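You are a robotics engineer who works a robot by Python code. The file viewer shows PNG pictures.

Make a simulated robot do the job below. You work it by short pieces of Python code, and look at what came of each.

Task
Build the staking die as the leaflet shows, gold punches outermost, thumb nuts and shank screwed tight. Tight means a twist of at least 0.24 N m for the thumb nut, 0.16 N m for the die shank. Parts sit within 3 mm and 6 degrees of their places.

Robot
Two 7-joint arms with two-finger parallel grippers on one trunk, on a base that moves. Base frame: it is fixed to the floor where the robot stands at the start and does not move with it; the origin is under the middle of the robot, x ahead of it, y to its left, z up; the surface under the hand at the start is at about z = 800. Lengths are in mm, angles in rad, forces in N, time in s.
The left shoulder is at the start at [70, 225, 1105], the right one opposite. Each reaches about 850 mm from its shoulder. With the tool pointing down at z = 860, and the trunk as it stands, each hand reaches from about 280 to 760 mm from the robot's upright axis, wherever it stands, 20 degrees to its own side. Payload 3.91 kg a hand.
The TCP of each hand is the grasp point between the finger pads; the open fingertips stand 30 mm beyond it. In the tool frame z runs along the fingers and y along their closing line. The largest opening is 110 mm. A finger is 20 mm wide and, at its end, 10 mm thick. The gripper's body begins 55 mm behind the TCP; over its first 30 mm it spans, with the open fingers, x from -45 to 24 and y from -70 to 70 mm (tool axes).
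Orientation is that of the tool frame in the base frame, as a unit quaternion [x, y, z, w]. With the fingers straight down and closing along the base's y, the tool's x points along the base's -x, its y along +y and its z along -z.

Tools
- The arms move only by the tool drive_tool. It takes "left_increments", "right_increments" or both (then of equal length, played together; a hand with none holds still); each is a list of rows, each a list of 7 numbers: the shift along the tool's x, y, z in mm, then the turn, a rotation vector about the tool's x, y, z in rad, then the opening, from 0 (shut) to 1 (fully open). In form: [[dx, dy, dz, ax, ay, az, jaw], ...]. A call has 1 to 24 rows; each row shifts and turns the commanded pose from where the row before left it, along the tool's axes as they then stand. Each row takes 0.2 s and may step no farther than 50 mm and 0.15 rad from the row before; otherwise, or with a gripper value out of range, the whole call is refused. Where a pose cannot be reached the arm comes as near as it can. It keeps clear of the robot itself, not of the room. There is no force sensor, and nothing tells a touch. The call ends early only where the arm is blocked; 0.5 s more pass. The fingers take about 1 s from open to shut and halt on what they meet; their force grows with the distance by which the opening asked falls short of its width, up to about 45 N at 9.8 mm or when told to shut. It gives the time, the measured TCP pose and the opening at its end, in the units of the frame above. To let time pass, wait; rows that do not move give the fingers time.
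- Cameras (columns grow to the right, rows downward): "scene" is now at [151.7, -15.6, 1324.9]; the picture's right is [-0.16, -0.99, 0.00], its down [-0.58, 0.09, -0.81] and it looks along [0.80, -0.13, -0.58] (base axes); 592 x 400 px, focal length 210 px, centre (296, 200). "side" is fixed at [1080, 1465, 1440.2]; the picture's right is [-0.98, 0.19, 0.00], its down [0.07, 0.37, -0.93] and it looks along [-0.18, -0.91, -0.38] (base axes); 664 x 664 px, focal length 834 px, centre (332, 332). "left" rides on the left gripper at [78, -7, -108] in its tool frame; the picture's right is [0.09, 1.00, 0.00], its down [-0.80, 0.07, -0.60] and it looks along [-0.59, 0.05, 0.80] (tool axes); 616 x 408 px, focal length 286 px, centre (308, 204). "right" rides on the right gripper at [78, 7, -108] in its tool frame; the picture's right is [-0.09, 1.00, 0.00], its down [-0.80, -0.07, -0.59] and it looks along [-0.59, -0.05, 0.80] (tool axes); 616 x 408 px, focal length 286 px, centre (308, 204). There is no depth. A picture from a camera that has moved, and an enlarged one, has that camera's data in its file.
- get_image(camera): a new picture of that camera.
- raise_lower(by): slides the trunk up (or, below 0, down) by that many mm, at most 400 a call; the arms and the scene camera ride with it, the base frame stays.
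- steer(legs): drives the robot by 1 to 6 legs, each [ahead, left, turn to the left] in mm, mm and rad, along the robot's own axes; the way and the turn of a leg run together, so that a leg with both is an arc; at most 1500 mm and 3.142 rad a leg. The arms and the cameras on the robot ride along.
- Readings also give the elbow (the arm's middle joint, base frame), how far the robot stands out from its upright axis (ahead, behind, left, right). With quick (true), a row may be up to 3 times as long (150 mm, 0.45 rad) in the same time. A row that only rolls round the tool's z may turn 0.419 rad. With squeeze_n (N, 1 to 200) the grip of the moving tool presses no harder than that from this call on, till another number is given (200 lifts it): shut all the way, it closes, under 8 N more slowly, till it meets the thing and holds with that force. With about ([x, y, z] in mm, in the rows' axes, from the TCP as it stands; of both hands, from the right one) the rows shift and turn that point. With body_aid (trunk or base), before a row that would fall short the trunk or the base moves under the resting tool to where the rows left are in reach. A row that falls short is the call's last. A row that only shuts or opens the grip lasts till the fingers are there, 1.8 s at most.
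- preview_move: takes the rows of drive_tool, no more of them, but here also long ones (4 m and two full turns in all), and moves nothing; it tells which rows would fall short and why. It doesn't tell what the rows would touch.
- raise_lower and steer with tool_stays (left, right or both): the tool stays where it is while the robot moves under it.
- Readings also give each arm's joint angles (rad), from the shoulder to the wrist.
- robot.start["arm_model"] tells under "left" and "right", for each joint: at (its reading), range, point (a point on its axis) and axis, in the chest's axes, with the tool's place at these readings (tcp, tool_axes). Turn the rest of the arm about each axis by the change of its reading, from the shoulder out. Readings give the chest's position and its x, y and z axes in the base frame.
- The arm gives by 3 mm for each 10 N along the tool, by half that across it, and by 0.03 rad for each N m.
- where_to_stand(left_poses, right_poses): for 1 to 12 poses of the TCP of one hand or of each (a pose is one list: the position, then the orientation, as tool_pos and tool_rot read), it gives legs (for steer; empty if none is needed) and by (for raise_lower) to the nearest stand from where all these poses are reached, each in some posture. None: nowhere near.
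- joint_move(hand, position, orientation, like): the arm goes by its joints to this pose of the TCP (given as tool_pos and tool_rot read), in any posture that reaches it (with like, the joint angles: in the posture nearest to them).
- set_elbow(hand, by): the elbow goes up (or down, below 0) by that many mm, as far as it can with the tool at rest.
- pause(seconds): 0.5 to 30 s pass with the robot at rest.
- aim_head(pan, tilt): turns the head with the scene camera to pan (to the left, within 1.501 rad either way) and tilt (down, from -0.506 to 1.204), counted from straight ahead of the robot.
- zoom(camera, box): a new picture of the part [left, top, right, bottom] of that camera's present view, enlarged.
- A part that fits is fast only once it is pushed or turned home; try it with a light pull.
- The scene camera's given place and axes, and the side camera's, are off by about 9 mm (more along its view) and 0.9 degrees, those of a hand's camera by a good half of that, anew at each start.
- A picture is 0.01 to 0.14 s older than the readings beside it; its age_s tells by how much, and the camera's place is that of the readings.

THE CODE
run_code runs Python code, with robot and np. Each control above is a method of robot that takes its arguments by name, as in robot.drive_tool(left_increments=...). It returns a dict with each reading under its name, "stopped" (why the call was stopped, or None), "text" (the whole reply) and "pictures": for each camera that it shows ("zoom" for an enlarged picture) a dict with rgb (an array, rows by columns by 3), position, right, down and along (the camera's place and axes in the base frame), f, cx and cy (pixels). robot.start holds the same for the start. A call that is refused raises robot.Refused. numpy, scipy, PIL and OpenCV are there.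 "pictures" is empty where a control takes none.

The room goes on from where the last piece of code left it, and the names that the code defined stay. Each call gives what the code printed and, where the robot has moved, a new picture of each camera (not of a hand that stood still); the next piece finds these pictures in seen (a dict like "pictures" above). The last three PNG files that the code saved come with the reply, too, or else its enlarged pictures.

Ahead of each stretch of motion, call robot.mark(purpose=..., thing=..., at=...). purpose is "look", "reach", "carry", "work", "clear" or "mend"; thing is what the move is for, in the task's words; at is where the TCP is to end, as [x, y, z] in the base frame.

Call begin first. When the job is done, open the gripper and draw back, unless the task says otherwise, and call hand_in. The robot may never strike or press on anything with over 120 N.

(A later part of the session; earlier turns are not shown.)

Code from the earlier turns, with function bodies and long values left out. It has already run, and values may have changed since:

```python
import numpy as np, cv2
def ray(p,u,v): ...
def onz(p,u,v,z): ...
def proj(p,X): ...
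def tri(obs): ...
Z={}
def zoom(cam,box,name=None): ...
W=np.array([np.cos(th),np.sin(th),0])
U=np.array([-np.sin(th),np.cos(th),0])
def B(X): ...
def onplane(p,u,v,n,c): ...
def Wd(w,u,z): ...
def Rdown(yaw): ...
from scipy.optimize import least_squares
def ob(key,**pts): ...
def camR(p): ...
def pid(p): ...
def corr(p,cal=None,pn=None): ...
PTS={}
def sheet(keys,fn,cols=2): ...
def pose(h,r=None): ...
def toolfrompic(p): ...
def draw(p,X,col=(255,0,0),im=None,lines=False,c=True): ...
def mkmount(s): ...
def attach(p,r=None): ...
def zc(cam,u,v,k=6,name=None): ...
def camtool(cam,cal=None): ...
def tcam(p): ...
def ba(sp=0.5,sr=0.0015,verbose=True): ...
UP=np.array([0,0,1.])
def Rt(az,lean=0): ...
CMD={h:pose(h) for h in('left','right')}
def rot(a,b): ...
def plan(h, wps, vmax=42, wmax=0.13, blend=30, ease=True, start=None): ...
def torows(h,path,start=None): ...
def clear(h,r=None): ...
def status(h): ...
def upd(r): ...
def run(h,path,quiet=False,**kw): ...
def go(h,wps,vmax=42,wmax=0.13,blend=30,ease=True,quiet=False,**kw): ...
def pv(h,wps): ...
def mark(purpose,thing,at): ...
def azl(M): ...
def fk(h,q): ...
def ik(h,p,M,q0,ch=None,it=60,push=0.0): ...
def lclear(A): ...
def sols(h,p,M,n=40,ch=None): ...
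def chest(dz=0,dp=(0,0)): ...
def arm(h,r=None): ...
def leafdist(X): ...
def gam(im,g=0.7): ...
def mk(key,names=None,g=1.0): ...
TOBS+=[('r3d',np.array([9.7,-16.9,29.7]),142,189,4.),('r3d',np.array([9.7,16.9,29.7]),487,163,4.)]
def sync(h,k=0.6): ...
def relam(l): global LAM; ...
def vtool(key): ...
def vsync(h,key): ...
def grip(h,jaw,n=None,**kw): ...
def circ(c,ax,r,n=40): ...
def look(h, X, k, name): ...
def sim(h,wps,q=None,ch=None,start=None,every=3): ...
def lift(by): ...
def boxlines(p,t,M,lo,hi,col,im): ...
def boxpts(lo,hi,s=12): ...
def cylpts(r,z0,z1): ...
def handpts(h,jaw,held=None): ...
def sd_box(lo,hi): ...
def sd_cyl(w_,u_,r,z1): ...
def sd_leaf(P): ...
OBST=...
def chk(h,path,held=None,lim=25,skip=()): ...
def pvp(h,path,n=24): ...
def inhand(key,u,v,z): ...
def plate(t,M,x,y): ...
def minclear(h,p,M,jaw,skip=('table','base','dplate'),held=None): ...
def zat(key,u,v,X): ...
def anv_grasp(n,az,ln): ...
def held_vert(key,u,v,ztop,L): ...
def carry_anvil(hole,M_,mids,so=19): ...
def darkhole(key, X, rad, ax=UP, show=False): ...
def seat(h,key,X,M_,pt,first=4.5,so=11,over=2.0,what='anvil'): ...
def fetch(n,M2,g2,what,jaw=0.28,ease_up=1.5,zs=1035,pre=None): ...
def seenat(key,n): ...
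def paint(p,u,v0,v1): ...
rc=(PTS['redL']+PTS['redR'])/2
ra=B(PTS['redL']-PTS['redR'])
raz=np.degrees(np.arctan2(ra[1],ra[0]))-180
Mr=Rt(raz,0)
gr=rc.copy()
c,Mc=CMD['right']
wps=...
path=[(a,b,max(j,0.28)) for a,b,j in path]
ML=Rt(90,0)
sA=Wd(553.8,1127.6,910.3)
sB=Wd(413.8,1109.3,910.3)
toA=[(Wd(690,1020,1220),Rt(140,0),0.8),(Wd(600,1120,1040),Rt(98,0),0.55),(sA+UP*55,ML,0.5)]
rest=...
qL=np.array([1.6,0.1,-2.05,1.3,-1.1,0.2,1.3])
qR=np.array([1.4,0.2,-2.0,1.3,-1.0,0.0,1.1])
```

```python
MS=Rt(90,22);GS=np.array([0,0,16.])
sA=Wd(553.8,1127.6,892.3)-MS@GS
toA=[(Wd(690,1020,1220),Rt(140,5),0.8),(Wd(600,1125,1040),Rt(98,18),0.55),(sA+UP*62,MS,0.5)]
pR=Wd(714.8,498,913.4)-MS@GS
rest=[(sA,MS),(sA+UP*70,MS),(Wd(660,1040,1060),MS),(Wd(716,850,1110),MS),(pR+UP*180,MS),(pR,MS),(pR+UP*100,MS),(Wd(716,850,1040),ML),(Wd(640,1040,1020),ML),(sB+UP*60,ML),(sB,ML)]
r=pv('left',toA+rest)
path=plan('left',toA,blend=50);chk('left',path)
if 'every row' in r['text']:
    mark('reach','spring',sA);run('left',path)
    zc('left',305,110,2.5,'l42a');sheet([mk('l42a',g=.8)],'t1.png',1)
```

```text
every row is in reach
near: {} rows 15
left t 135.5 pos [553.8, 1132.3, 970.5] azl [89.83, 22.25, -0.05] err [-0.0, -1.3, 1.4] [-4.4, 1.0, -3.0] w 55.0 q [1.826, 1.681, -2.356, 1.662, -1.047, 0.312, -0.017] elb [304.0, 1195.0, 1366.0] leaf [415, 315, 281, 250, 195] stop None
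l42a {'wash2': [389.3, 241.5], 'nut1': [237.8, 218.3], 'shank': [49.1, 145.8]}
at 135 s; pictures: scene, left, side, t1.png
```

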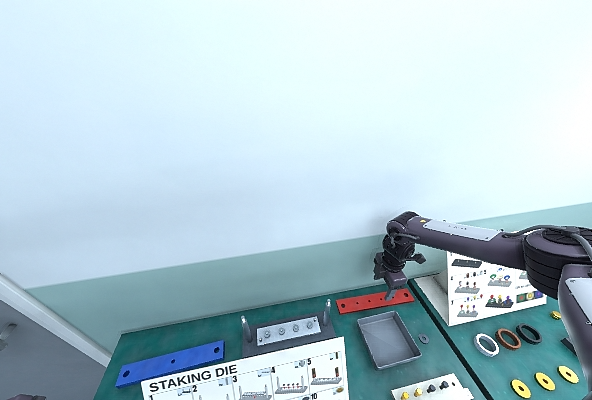

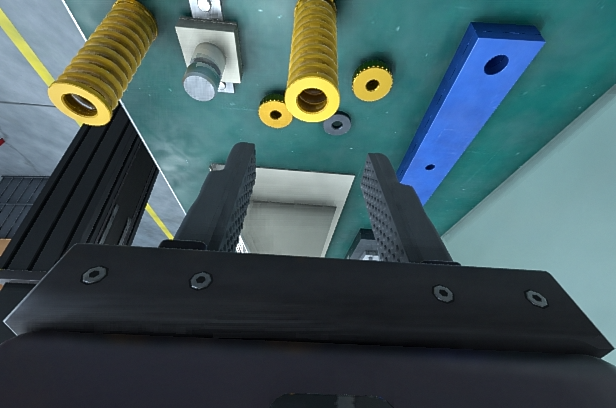

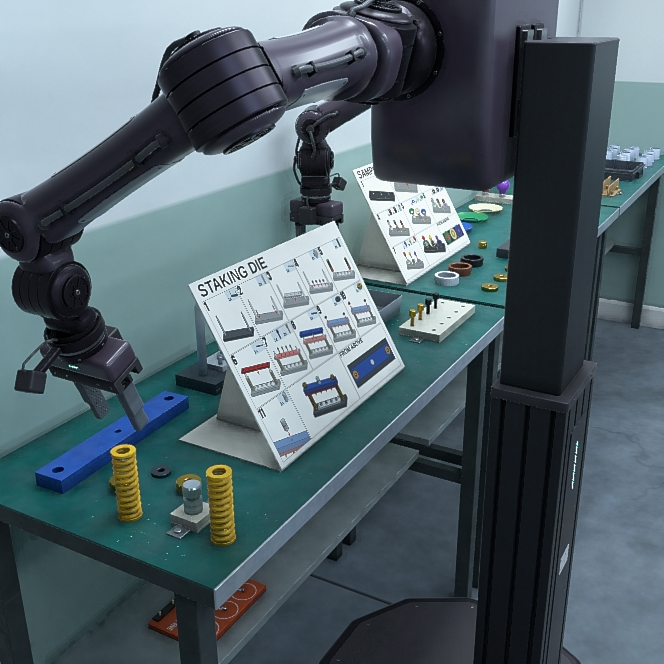

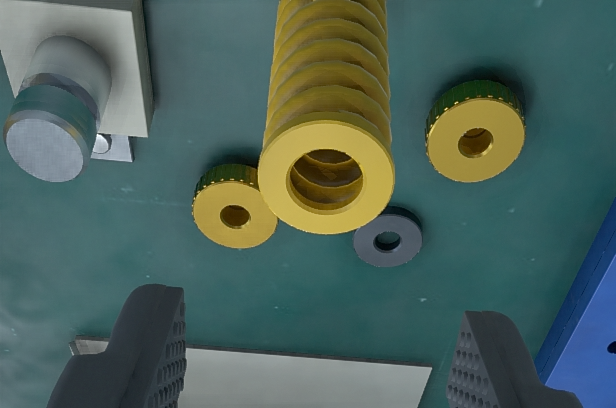

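```python
ob('l42a',wash2=(387.5,241.5),nut1=(235,217),shank=(46,149),nut2=(475.5,143),sA=(325.5,181,1.5))
ob('d40',sA=(252,212),sB=(539,275))
zc('left',80,95,4,'l42b');zc('left',470,110,2.8,'l42c');zc('left',305,160,2.5,'l42d')
sheet([mk('l42b'),mk('l42c'),mk('l42d',g=.6)],'t1.png')
```

```text
l42b {}
l42c {'blueM': [198.6, 363.5], 'blueL': [383.7, 76.0]}
l42d {'k2': [472.8, 357.1], 'blueFR': [565.7, 366.8], 'cNL': [447.8, 400.5], 'blueR': [537.0, 351.3], 'wash2': [389.3, 117.1], 'nut1': [237.8, 93.9], 'shank': [49.1, 21.4]}
at 135 s; pictures: t1.png
```

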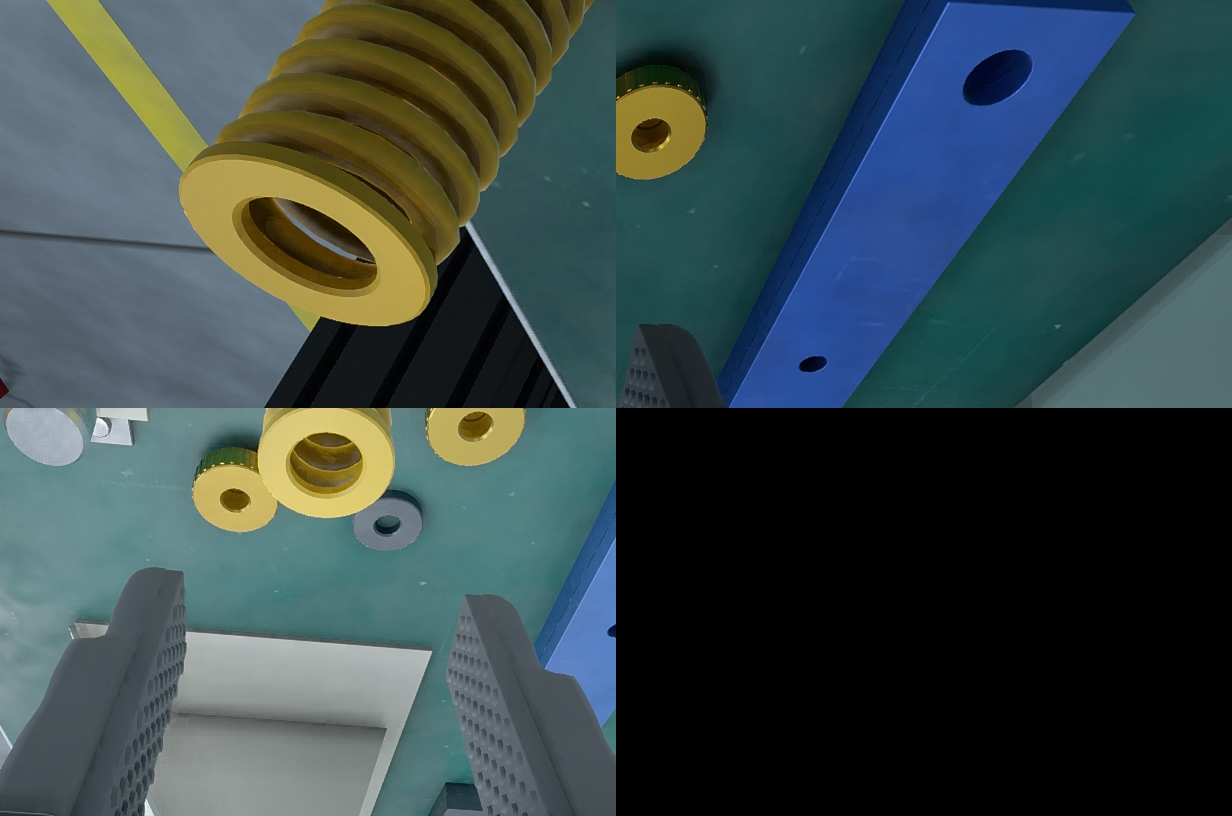

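```python
ob('l42b',sB=(305,246.5,2));ob('l42c',blueL=(382,78),blueM=(197,364))
TOBS+=[('l42d',np.array([9.7,-27.9,29.7]),183,163,2.5),('l42d',np.array([9.7,27.9,29.7]),466,187,2.5)]
ba(verbose=('blueR','blueM','blueL','wash2','nut1','nut2','shank','sA','sB'))
vsync('left','l42a')
sA=PTS['sA']-UP*8-MS@GS
go('left',[(sA+UP*28,MS,0.46),(sA,MS,0.46)],vmax=20,blend=10)
zc('left',307,150,2.8,'l43a');zc('side',125,460,6,'d43');sheet([mk('l43a',g=.8),mk('d43',[])],'t1.png')
```

```text
cost 61.3 n 264
left [-1.35, 0.86, 9.29] [1.2, 1.7, 0.7] sd [0.3, 0.28, 0.46] [1.2, 1.2, 1.2]
right [-0.53, -1.94, 9.16] [3.5, 5.2, -5.8] sd [0.21, 0.24, 0.3] [1.0, 0.9, 0.8]
scene [-0.85, 3.28, 12.55] [-1.7, 9.0, 18.0] sd [1.75, 1.55, 1.41] [2.4, 2.3, 1.9]
side [-5.62, -0.4, -4.41] [7.1, 10.5, 10.4] sd [2.21, 2.26, 1.6] [1.4, 1.3, 1.3]
blueR [707.83, 857.86, 821.53] [0.38, 0.41, 0.63]
blueM [703.14, 985.71, 821.4] [0.42, 0.46, 0.57]
blueL [698.11, 1113.63, 821.44] [0.45, 0.52, 0.59]
wash2 [587.3, 1022.91, 805.28] [0.44, 0.58, 0.55]
nut1 [523.45, 1038.61, 815.81] [0.47, 0.62, 0.57]
nut2 [608.69, 1081.48, 815.88] [0.51, 0.64, 0.65]
shank [471.54, 1093.59, 854.51] [0.55, 0.59, 0.62]
sA [553.44, 1127.33, 900.37] [0.59, 0.88, 1.03]
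sB [413.44, 1108.65, 900.09] [0.78, 0.6, 0.73]
vsync [ 0.5  -0.95  1.14] [-3.91  1.2  -3.55]
left t 137.1 pos [552.2, 1134.9, 906.4] azl [89.99, 22.14, -0.3] err [-1.3, 1.6, -0.8] [-2.4, 5.2, -0.2] w 51.2 q [1.637, 1.501, -2.471, 1.553, -0.707, 0.401, 0.082] elb [356.0, 1197.0, 1369.0] leaf [407, 285, 271, 248, 204] stop None
l43a {'wash2': [401.7, 274.4], 'nut1': [211.1, 254.5], 'nut2': [517.7, 182.6], 'sA': [326.9, 333.3]}
d43 {}
at 137 s; pictures: scene, left, side, t1.png
```

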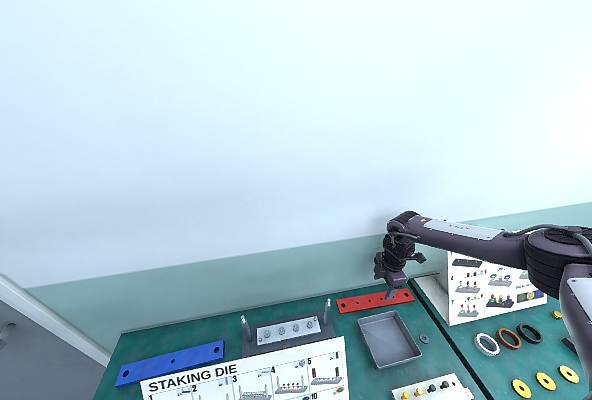

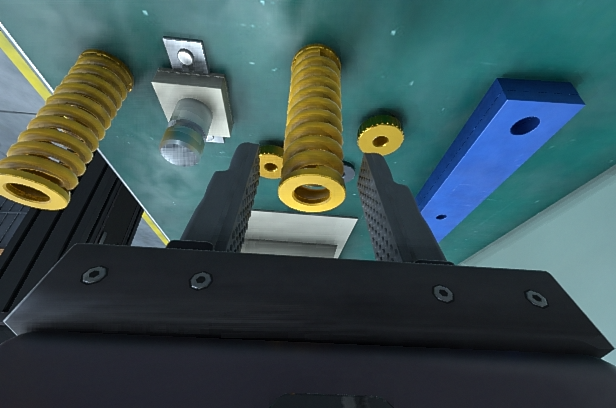

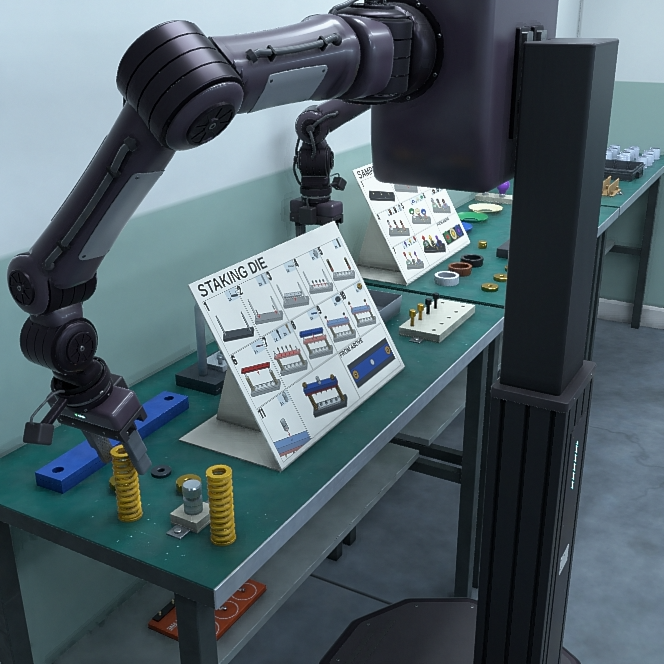

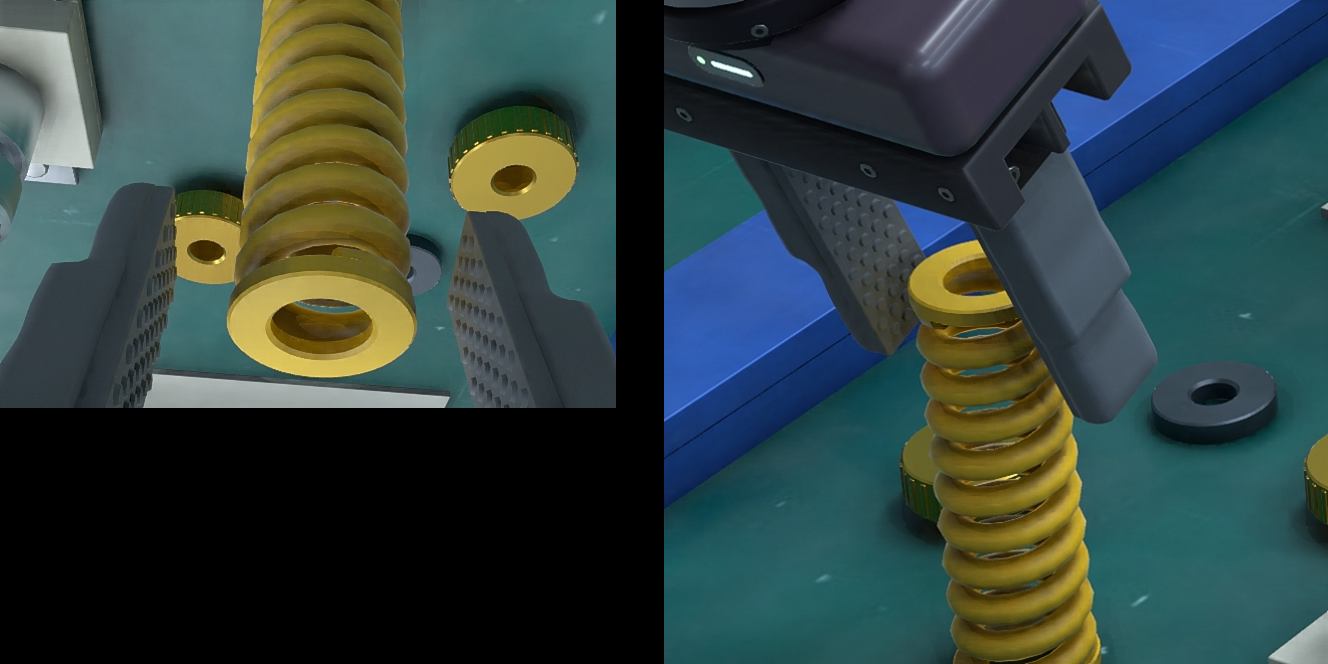

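```python
ob('l43a',sA=(321,329.5,1.5),nut1=(206,251),nut2=(513,180))
ba(verbose=('sA',))
t,M=vtool('l43a');print(M.T@(PTS['sA']-t))
vsync('left','l43a')
sA=PTS['sA']-UP*8-MS@GS
run('left',[(sA,MS,0.42),(sA,MS,0.0)],squeeze_n=35)
zc('left',307,130,2.2,'l44a');zc('side',125,480,6,'d44');sheet([mk('l44a',g=.8),mk('d44',[])],'t1.png')
```

```text
cost 63.9 n 267
left [-1.37, 0.92, 9.18] [1.4, 2.1, 0.5] sd [0.3, 0.27, 0.46] [1.2, 1.2, 1.2]
right [-0.57, -1.92, 9.17] [3.7, 5.5, -5.9] sd [0.2, 0.24, 0.3] [1.0, 0.8, 0.8]
scene [-0.73, 3.18, 12.51] [-1.9, 8.7, 17.9] sd [1.75, 1.55, 1.41] [2.4, 2.3, 1.9]
side [-4.95, 0.13, -4.82] [7.4, 10.1, 10.2] sd [2.15, 2.11, 1.58] [1.4, 1.3, 1.3]
sA [553.13, 1127.48, 900.15] [0.55, 0.77, 0.78]
[-4.6   0.98  9.54]
vsync [-1.26  1.99  0.07] [-0.68  4.72  0.76]
left t 138.5 pos [552.9, 1132.7, 905.2] azl [90.07, 22.07, 0.1] err [-0.3, -0.8, -1.8] [-1.3, -1.8, 1.2] w 30.5 q [1.63, 1.499, -2.468, 1.555, -0.696, 0.4, 0.084] elb [356.0, 1197.0, 1369.0] leaf [406, 284, 270, 247, 202] stop None
l44a {'blueM': [602.8, 393.1], 'wash2': [376.5, 301.2], 'nut1': [224.5, 285.6], 'shank': [23.2, 258.0], 'nut2': [467.6, 227.5], 'sA': [315.5, 348.1]}
d44 {}
at 139 s; pictures: scene, left, side, t1.png
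```

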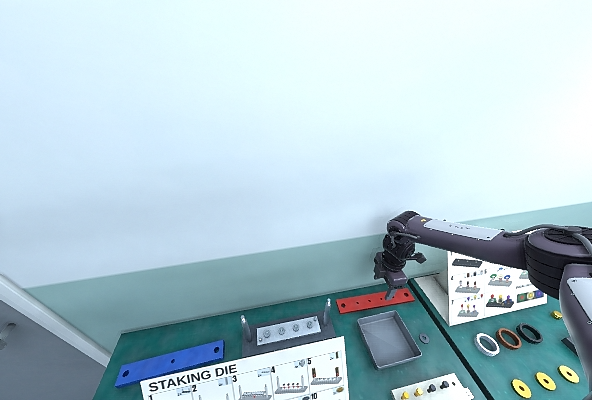

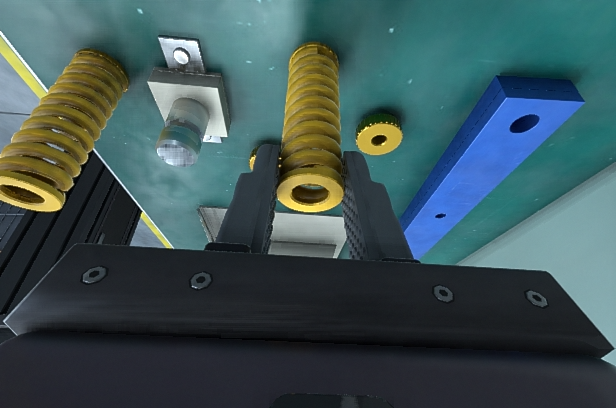

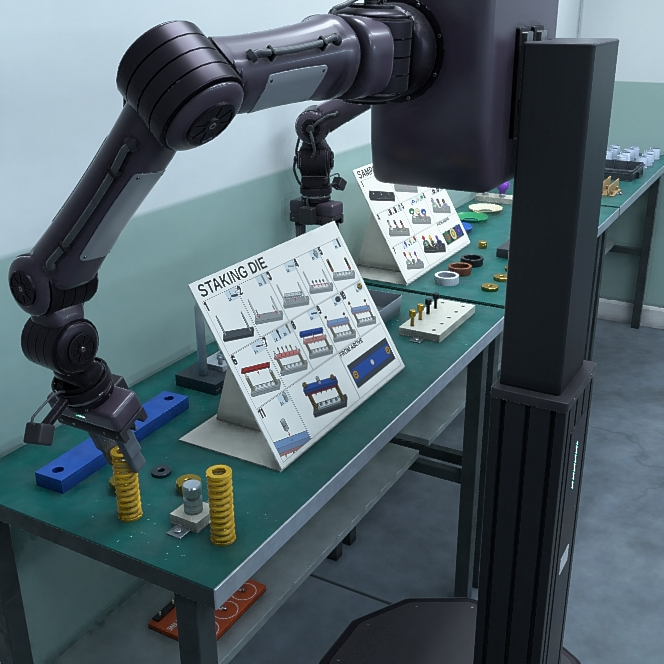

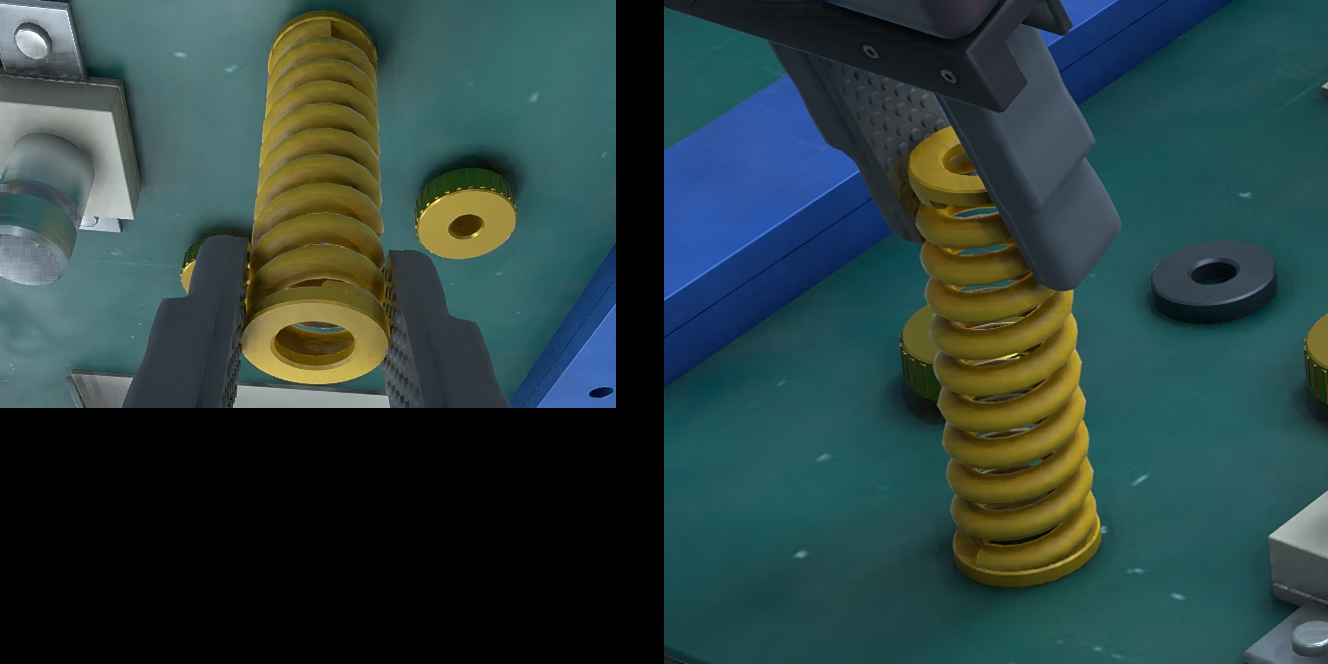

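```python
OBST.pop('sprA')
stop_,sax,sbot=held_vert('l44a',314.5,344.5,900.2,99.9)
def heldcyl(top,ax,L,r_): return np.array([x for d in np.linspace(0,L,8) for x in circ(top+ax*d,ax,r_,12)])
hs=heldcyl(stop_,sax,100,16)
t0,M0=CMD['left'];tg=PTS['topR']-MS@sbot
p1=plan('left',[(t0+UP*15,M0)],vmax=15,ease=False)
p2=plan('left',[(t0+UP*75,MS),(Wd(665,1040,1045),MS),(Wd(716,870,1105),MS),(tg+UP*22+U*30,MS),(tg+UP*8,MS)],blend=25,start=p1[-1][:2])
path=p1+p2;chk('left',path,hs)
if pvp('left',path):
    mark('carry','spring',tg-UP*155);run('left',path)
    p=look('left',PTS['topR']+UP*15,4,'l45a');zc('scene',325,295,6,'s45')
    im=mk('l45a',g=.8);q=tcam(p);im=draw(q,circ(sbot,sax,16),im=im,lines=True,c=False);im=draw(p,circ(PTS['topR'],UP,4),(0,255,0),im=im,lines=True)
    zc('left',307,130,2.2,'l45b')
    sheet([im,mk('s45'),mk('l45b',g=.8)],'t1.png')
```

```text
in hand [-2.15 -0.07  6.53] [0.38 0.   0.93]
near: {'held-table': (15.7, 0), 'held-postL': (23.4, 13), 'held-postR': (11.5, 20)} rows 21
every row is in reach
left t 145.4 pos [714.4, 497.2, 1089.5] azl [90.11, 21.92, 0.3] err [-0.2, -5.2, -0.2] [1.5, -5.2, 1.9] w 30.5 q [1.557, -0.019, -1.747, 1.299, -1.018, 0.11, 1.365] elb [614.0, 869.0, 1388.0] leaf [322, 297, 240, 199, 135] stop None
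l45a {'topR': [303.1, 153.8], 'redL': [453.9, 143.6], 'red4': [413.6, 303.2], 'redFL': [555.2, 87.7]}
s45 {'holeR': [229.3, 373.7], 'topR': [313.6, 243.9], 'cFR': [308.6, 299.2], 'redL': [401.4, 274.4], 'red4': [487.1, 259.8], 'redFL': [358.3, 240.9], 'red3': [559.2, 247.4], 'a4': [198.7, 396.3]}
l45b {'topR': [322.9, 29.4], 'redL': [405.6, 23.9], 'red4': [383.4, 111.4], 'pinF': [7.8, 280.5], 'rackFR': [47.9, 276.8], 'wash1': [168.4, 263.4], 'redR': [334.9, 304.0], 'red1': [345.4, 262.5], 'red3': [368.4, 171.1], 'red2': [356.1, 220.6]}
at 145 s; pictures: scene, left, side, t1.png
```

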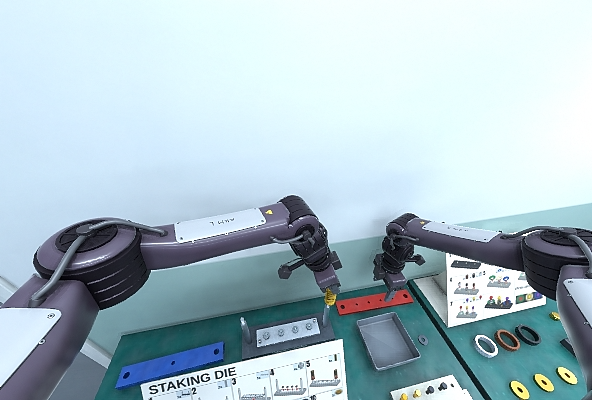

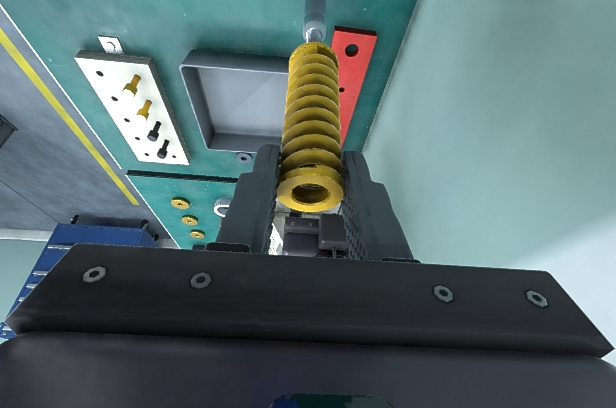

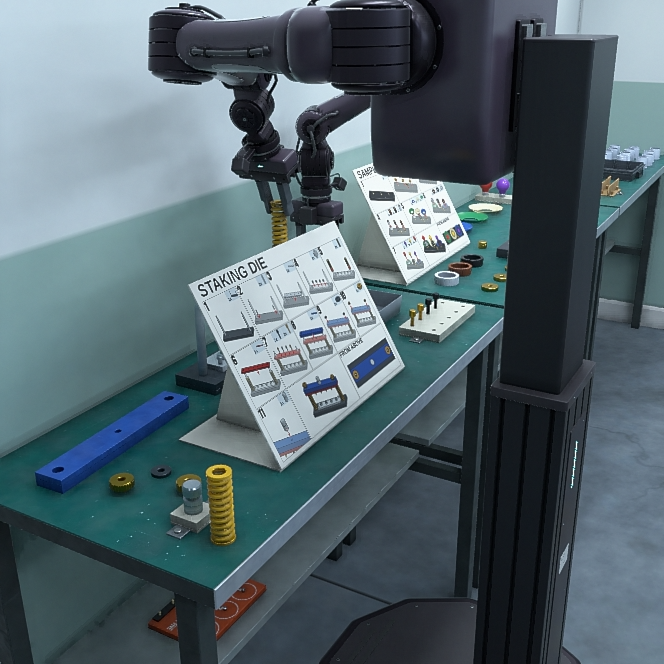

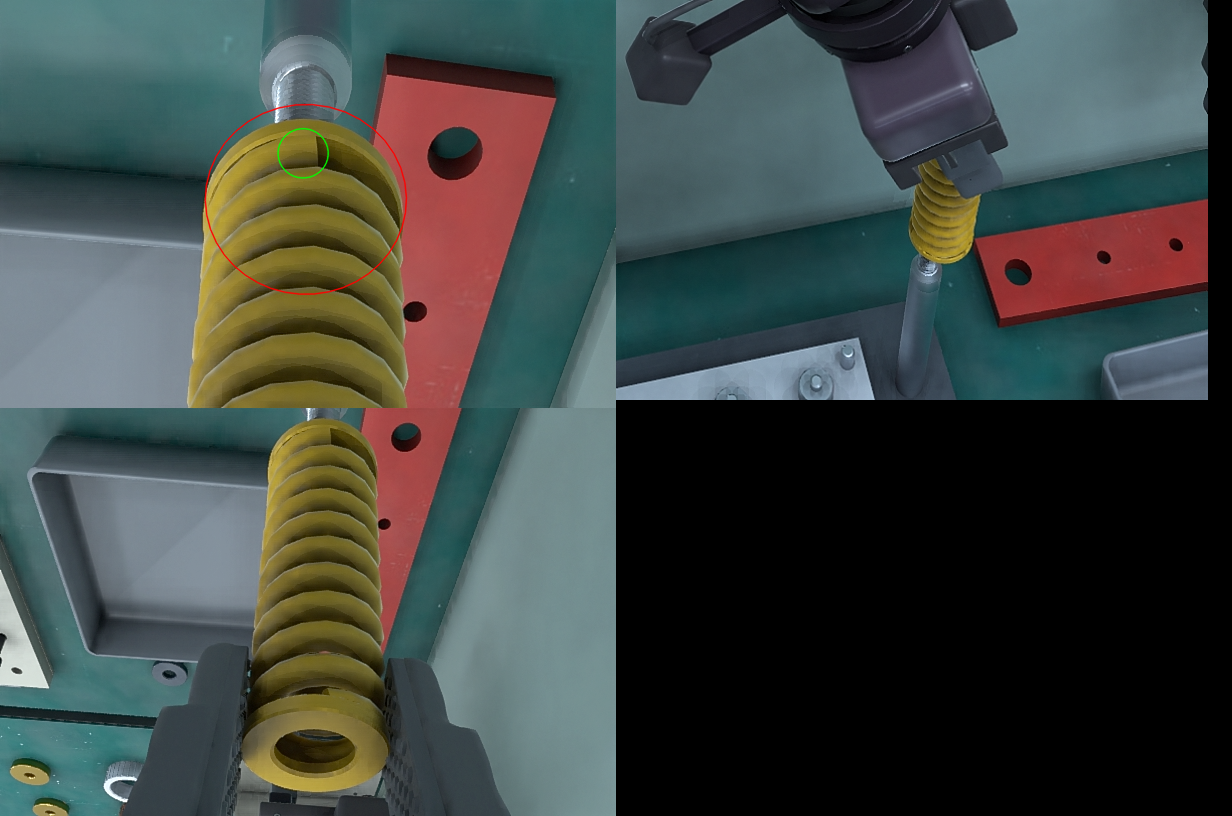

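```python
ob('l45a',redL=(455.5,153),red4=(415,311.5),redFL=(556,97),redNL=(385.5,76))
ob('l45b',wash1=(169.5,267,1.5))
ob('s45',redL=(402,272),red4=(488,257),red3=(560,244.5),redFL=(358.5,238))
ba(verbose=('topR','topL'))
def fit_ring(key,c,ax,r_,vtop,ul,ur):
    # shift a held ring across its axis until its outline meets the seen top and side edges
    q=tcam(Z[key]);e1=np.cross([0,1.,0],ax);e1/=np.linalg.norm(e1);e2=np.array([0,1.,0])
    def f(v):
        P=np.array([proj(q,x) for x in circ(c+e1*v[0]+e2*v[1],ax,r_,120)]);return [P[:,1].min()-vtop,(P[:,0].min()+P[:,0].max()-ul-ur)/2]
    v=least_squares(f,[0,0]).x;print('ring shift',v);return c+e1*v[0]+e2*v[1]
sb2=fit_ring('l45a',sbot-sax*0.6,sax,15.9,118.5,206,405)+sax*0.6
t,M=vtool('l45a');print('bottom',B(t+M@sb2),'post',B(PTS['topR']))
im=draw(Z['s45'],circ(t+M@sb2,UP,16),lines=True);im=draw(Z['s45'],circ(PTS['topR']-UP*25,UP,8),(0,255,0),im=im,lines=True)
im2=draw(Z['l45a'],circ(PTS['topR']-UP*25,UP,8),(0,255,0),lines=True)
sheet([cv2.resize(im[170:340,220:420],None,fx=3,fy=3,interpolation=cv2.INTER_CUBIC),im2],'t1.png')
```

```text
cost 68.8 n 277
left [-1.33, 1.04, 9.08] [2.3, 1.9, 0.1] sd [0.3, 0.27, 0.45] [1.2, 1.2, 1.1]
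right [-0.56, -1.88, 9.02] [3.7, 5.4, -5.9] sd [0.21, 0.24, 0.3] [1.0, 0.8, 0.8]
scene [-0.75, 3.18, 12.37] [-2.0, 8.8, 17.8] sd [1.75, 1.55, 1.4] [2.3, 2.3, 1.9]
side [-5.04, 0.31, -4.78] [7.5, 10.2, 10.0] sd [2.15, 2.11, 1.58] [1.4, 1.3, 1.3]
topR [714.55, 497.88, 976.73] [0.29, 0.37, 0.63]
topL [715.81, 753.84, 976.53] [0.23, 0.23, 0.4]
ring shift [-1.49  0.07]
bottom [715.15 493.19 983.17] post [714.55 497.88 976.73]
at 145 s; pictures: t1.png
```

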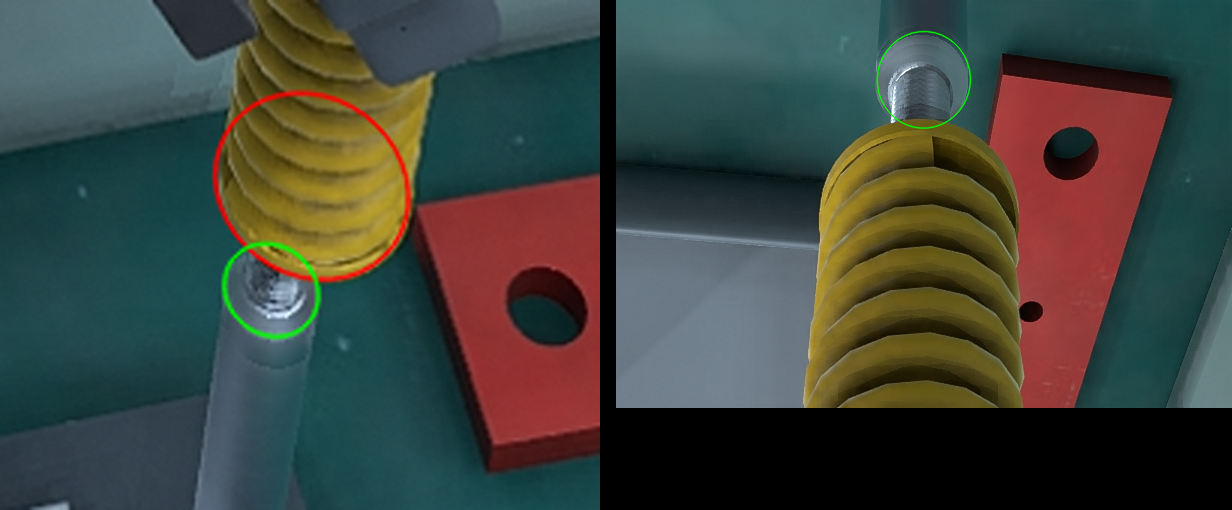

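```python
sbot=sb2;vsync('left','l45a')
tg=PTS['topR']-MS@sbot
go('left',[(tg+UP*4,MS),(tg-UP*12,MS),(tg-UP*40,MS)],vmax=9,blend=3)
zc('left',307,130,2.2,'l46b');zc('scene',325,305,6,'s46');sheet([mk('l46b',[],g=.8),mk('s46',[])],'t1.png')
```

```text
vsync [ 0.13 -3.71 -1.4 ] [ 3.62 -3.64  1.66]
left t 147.8 pos [713.9, 507.0, 1040.5] azl [90.09, 22.12, 0.2] err [-0.6, 3.3, -1.4] [-2.1, -3.5, 1.5] w 30.4 q [1.47, -0.007, -1.798, 1.276, -0.949, 0.063, 1.311] elb [612.0, 872.0, 1358.0] leaf [296, 255, 199, 163, 130] stop None
l46b {}
s46 {}
at 148 s; pictures: scene, left, side, t1.png
```

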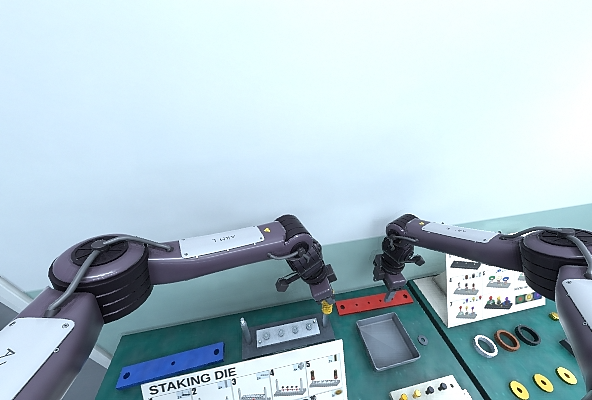

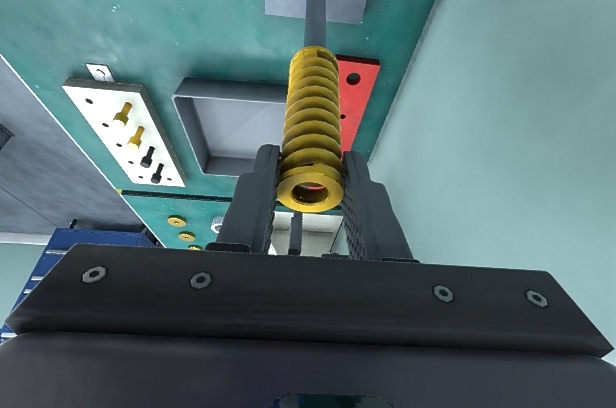

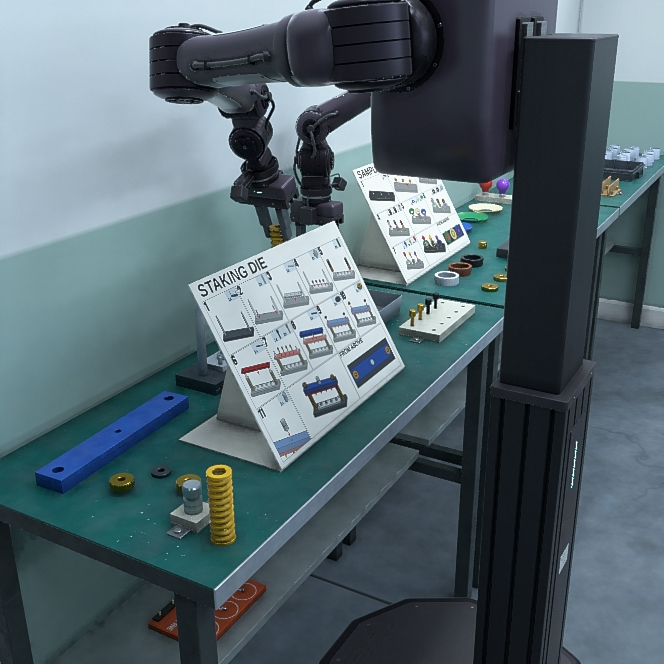

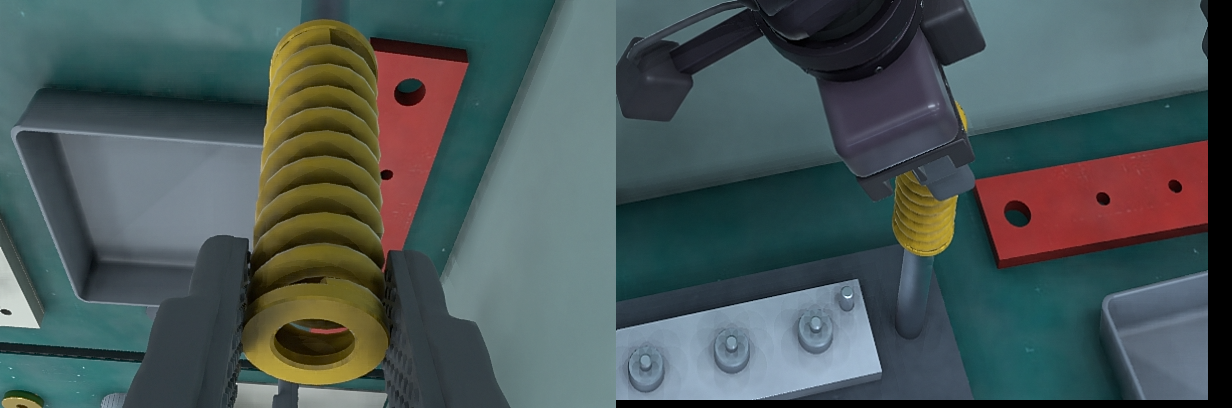

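```python
tb=tg.copy();tb[2]=tg[2]-(976.6-821.4)
sync('left',0.6)
go('left',[(tg-UP*60,MS),(tb+UP*25,MS)],vmax=22,blend=3,squeeze_n=14)
sync('left',0.6)
go('left',[(tb-UP*1.5,MS)],vmax=9)
print('above seat',(pose('left')[0]-tb)[2])
zc('left',307,130,1.8,'l47b');zc('scene',315,315,5,'s47');sheet([mk('l47b',g=.8),mk('s47')],'t1.png')
```

```text
left t 149.2 pos [714.2, 504.1, 951.8] azl [90.04, 21.63, -0.07] err [-0.4, 0.4, 0.1] [6.5, 1.2, 0.6] w 30.4 q [1.319, -0.08, -1.883, 1.089, -0.84, 0.042, 1.199] elb [602.0, 849.0, 1304.0] leaf [242, 184, 144, 129, 129] stop None
left t 150.5 pos [715.1, 503.8, 928.1] azl [89.94, 22.14, -0.03] err [0.5, 0.2, 2.9] [-2.4, 0.5, -1.1] w 30.4 q [1.269, -0.11, -1.908, 1.009, -0.801, 0.054, 1.155] elb [596.0, 841.0, 1293.0] leaf [227, 166, 134, 128, 128] stop None
above seat 1.4196021890139718
l47b {'cFR': [424.6, 154.8], 'redL': [404.1, 244.2], 'red4': [379.1, 305.7], 'redFL': [464.8, 222.2], 'wash1': [169.9, 396.9], 'red1': [340.1, 402.2], 'red3': [363.2, 345.1], 'red2': [350.6, 376.5], 'dF': [4.2, 109.4], 'dpFL': [17.2, 83.9], 'cNR': [201.3, 132.6], 'redNL': [363.5, 210.9]}
s47 {'holeR': [291.3, 237.3], 'topR': [361.5, 127.9], 'cFR': [357.2, 175.6], 'holeL': [21.3, 337.6], 'redL': [434.4, 155.1], 'red4': [505.6, 143.0], 'redFL': [398.5, 127.4], 'red3': [565.5, 132.8], 'dowL': [18.4, 320.5], 'cNR': [398.3, 310.2], 'a3': [196.4, 270.7], 'a2': [125.6, 285.8], 'a1': [53.1, 301.4], 'eFL': [2.3, 271.3], 'eNL': [5.1, 355.6], 'dowL2': [17.1, 322.6], 'a4': [265.7, 255.9], 'redNL': [421.8, 194.4]}
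at 150 s; pictures: scene, left, side, t1.png
```

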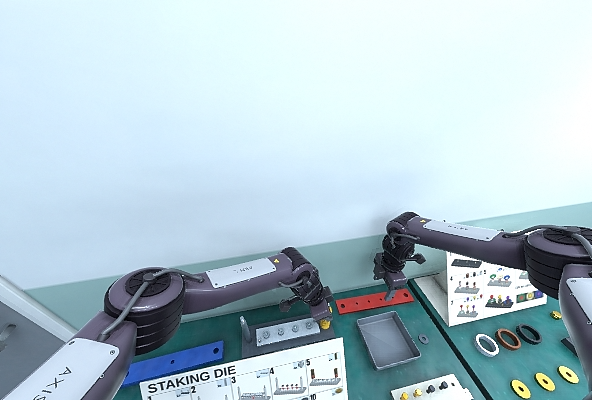

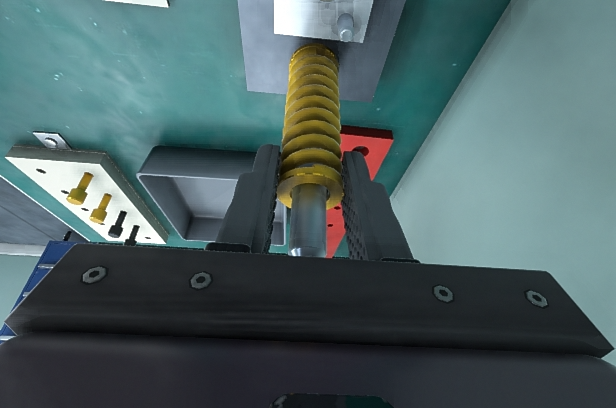

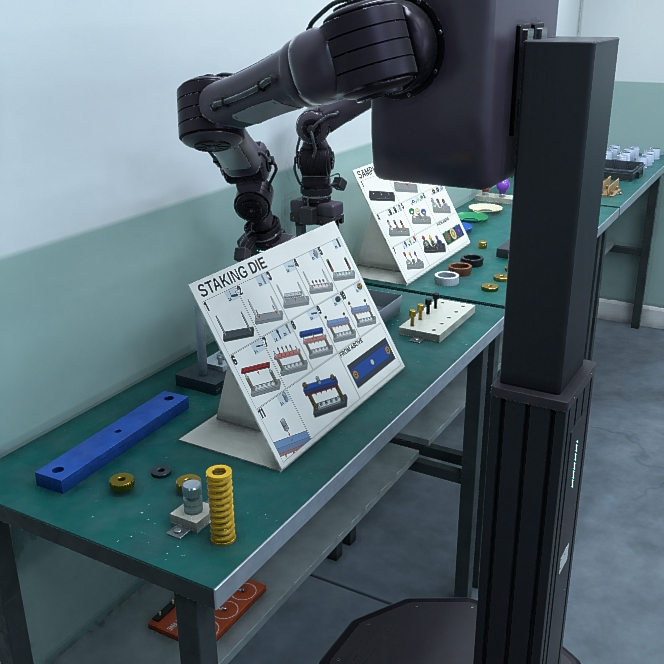

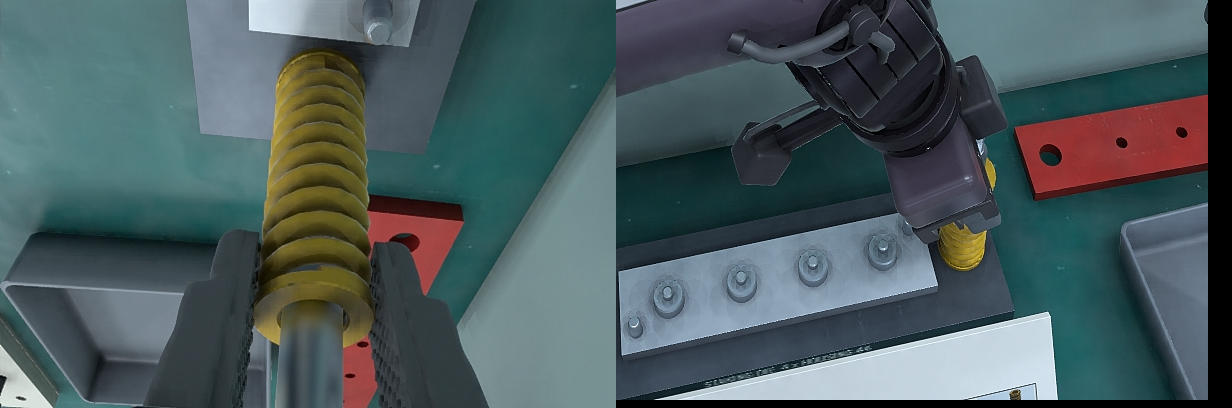

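```python
c,Mc=CMD['left']
OBST['sprR']=sd_cyl(714.6,498,16,921.5)
sB=PTS['sB']-UP*8-ML@np.array([0,0,18.])
wps=[(c+UP*50+U*6,MS),(c+UP*112+U*25,MS),(Wd(716,800,1040),Rt(90,12)),(Wd(680,990,1030),Rt(90,6)),(Wd(520,1100,990),ML),(sB+UP*62,ML),(sB+UP*25,ML)]
p1=plan('left',wps,blend=25,start=(c+UP*1.5,Mc));p2=plan('left',[(sB,ML)],vmax=14,start=p1[-1][:2])
path=[(a,b,0.46) for a,b,_ in p1+p2];chk('left',path)
if pvp('left',path):
    mark('clear','spring',c+UP*110);run('left',[(c+UP*1.5,Mc,0.46)],quiet=True)
    mark('reach','spring',sB);run('left',path)
    zc('left',307,130,2.2,'l48a');zc('side',215,480,6,'d48');zc('scene',285,325,5,'s48');sheet([mk('l48a',g=.8),mk('s48',[])],'t1.png');sheet([mk('d48',[])],'t2.png',1)
```

```text
near: {'fing-postR': (17.0, 0), 'fing-sprR': (9.2, 0), 'fing-sprB': (7.6, 23)} rows 26
every row is in reach
left t 158.6 pos [413.7, 1109.1, 908.7] azl [89.87, 0.11, -0.3] err [0.7, 0.2, -1.3] [-2.0, 5.3, -2.3] w 50.3 q [1.4, 1.918, -2.337, 2.066, -0.689, -0.333, -0.023] elb [225.0, 1187.0, 1384.0] leaf [415, 281, 238, 220, 185] stop None
l48a {'nut1': [576.0, 384.6], 'shank': [509.9, 305.7], 'sB': [312.4, 335.2]}
s48 {}
d48 {}
at 159 s; pictures: scene, left, side, t1.png, t2.png
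```

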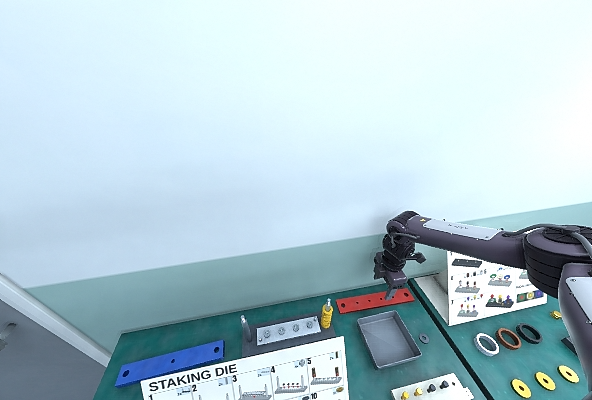

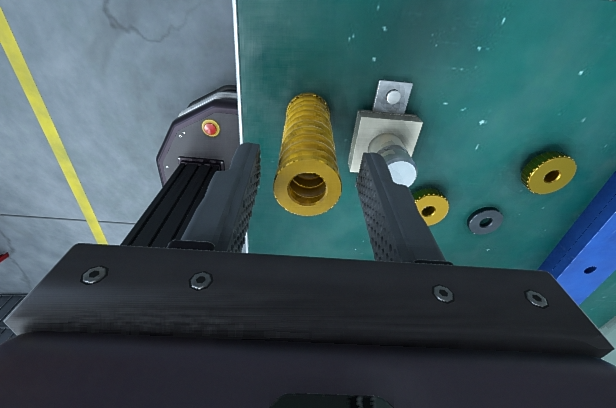

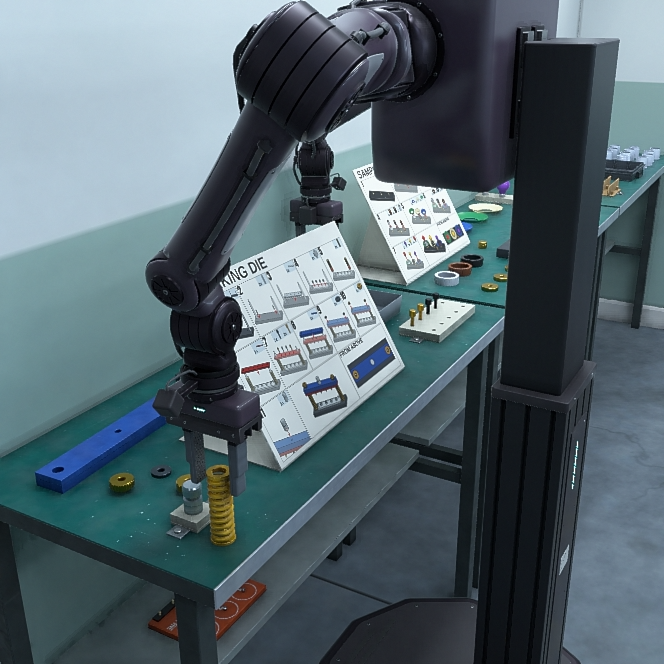

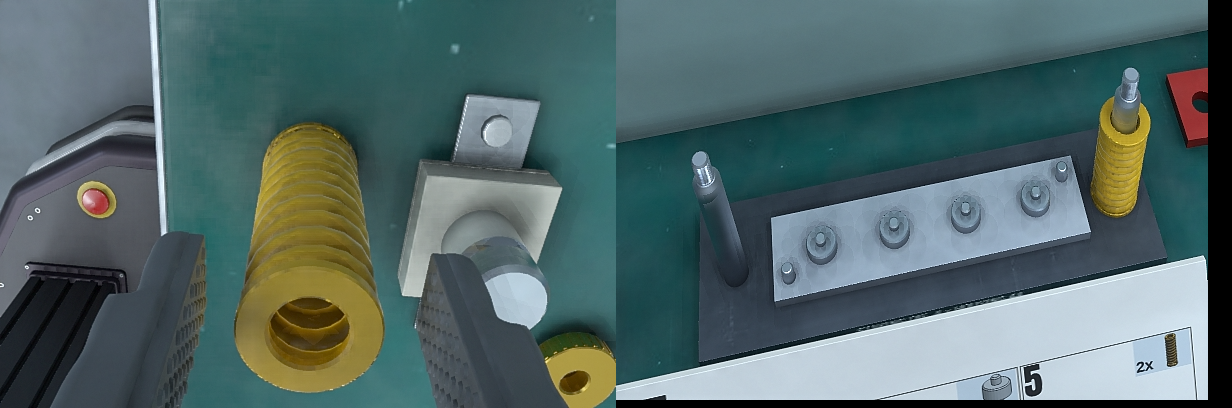

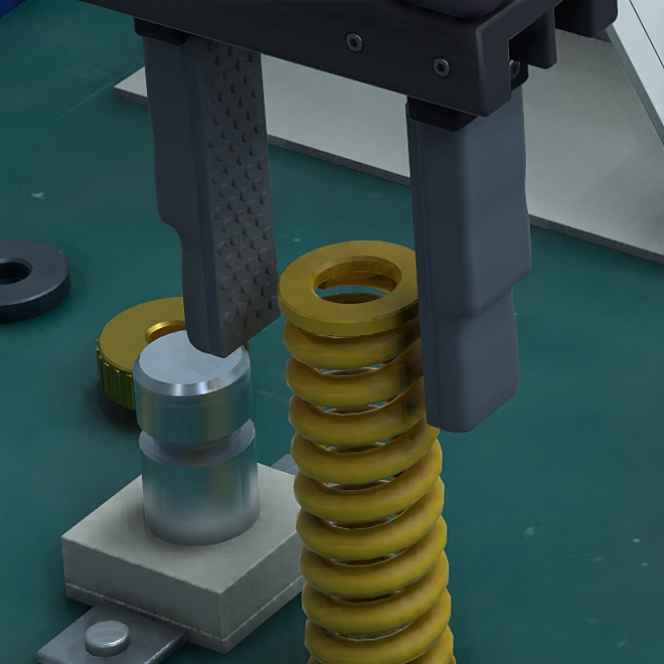

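```python
ob('l48a',sB=(308.5,332.5,1.5),nut1=(575,382,1.5))
c,Mc=CMD['left'];run('left',[(c-W*1.0+UP*1.5,Mc,0.0)],squeeze_n=30)
zc('left',307,130,2.2,'l49a');sheet([mk('l49a',g=.8)],'t1.png',1)
```

```text
left t 160.0 pos [412.5, 1109.1, 910.5] azl [89.87, 0.31, -0.14] err [0.5, 0.2, -1.0] [-5.5, 2.5, -2.3] w 30.3 q [1.389, 1.915, -2.335, 2.065, -0.675, -0.328, -0.024] elb [231.0, 1186.0, 1388.0] leaf [418, 284, 241, 223, 186] stop None
l49a {'nut1': [575.2, 379.7], 'shank': [510.2, 301.0], 'sB': [315.5, 329.8]}
at 160 s; pictures: scene, left, side, t1.png
```

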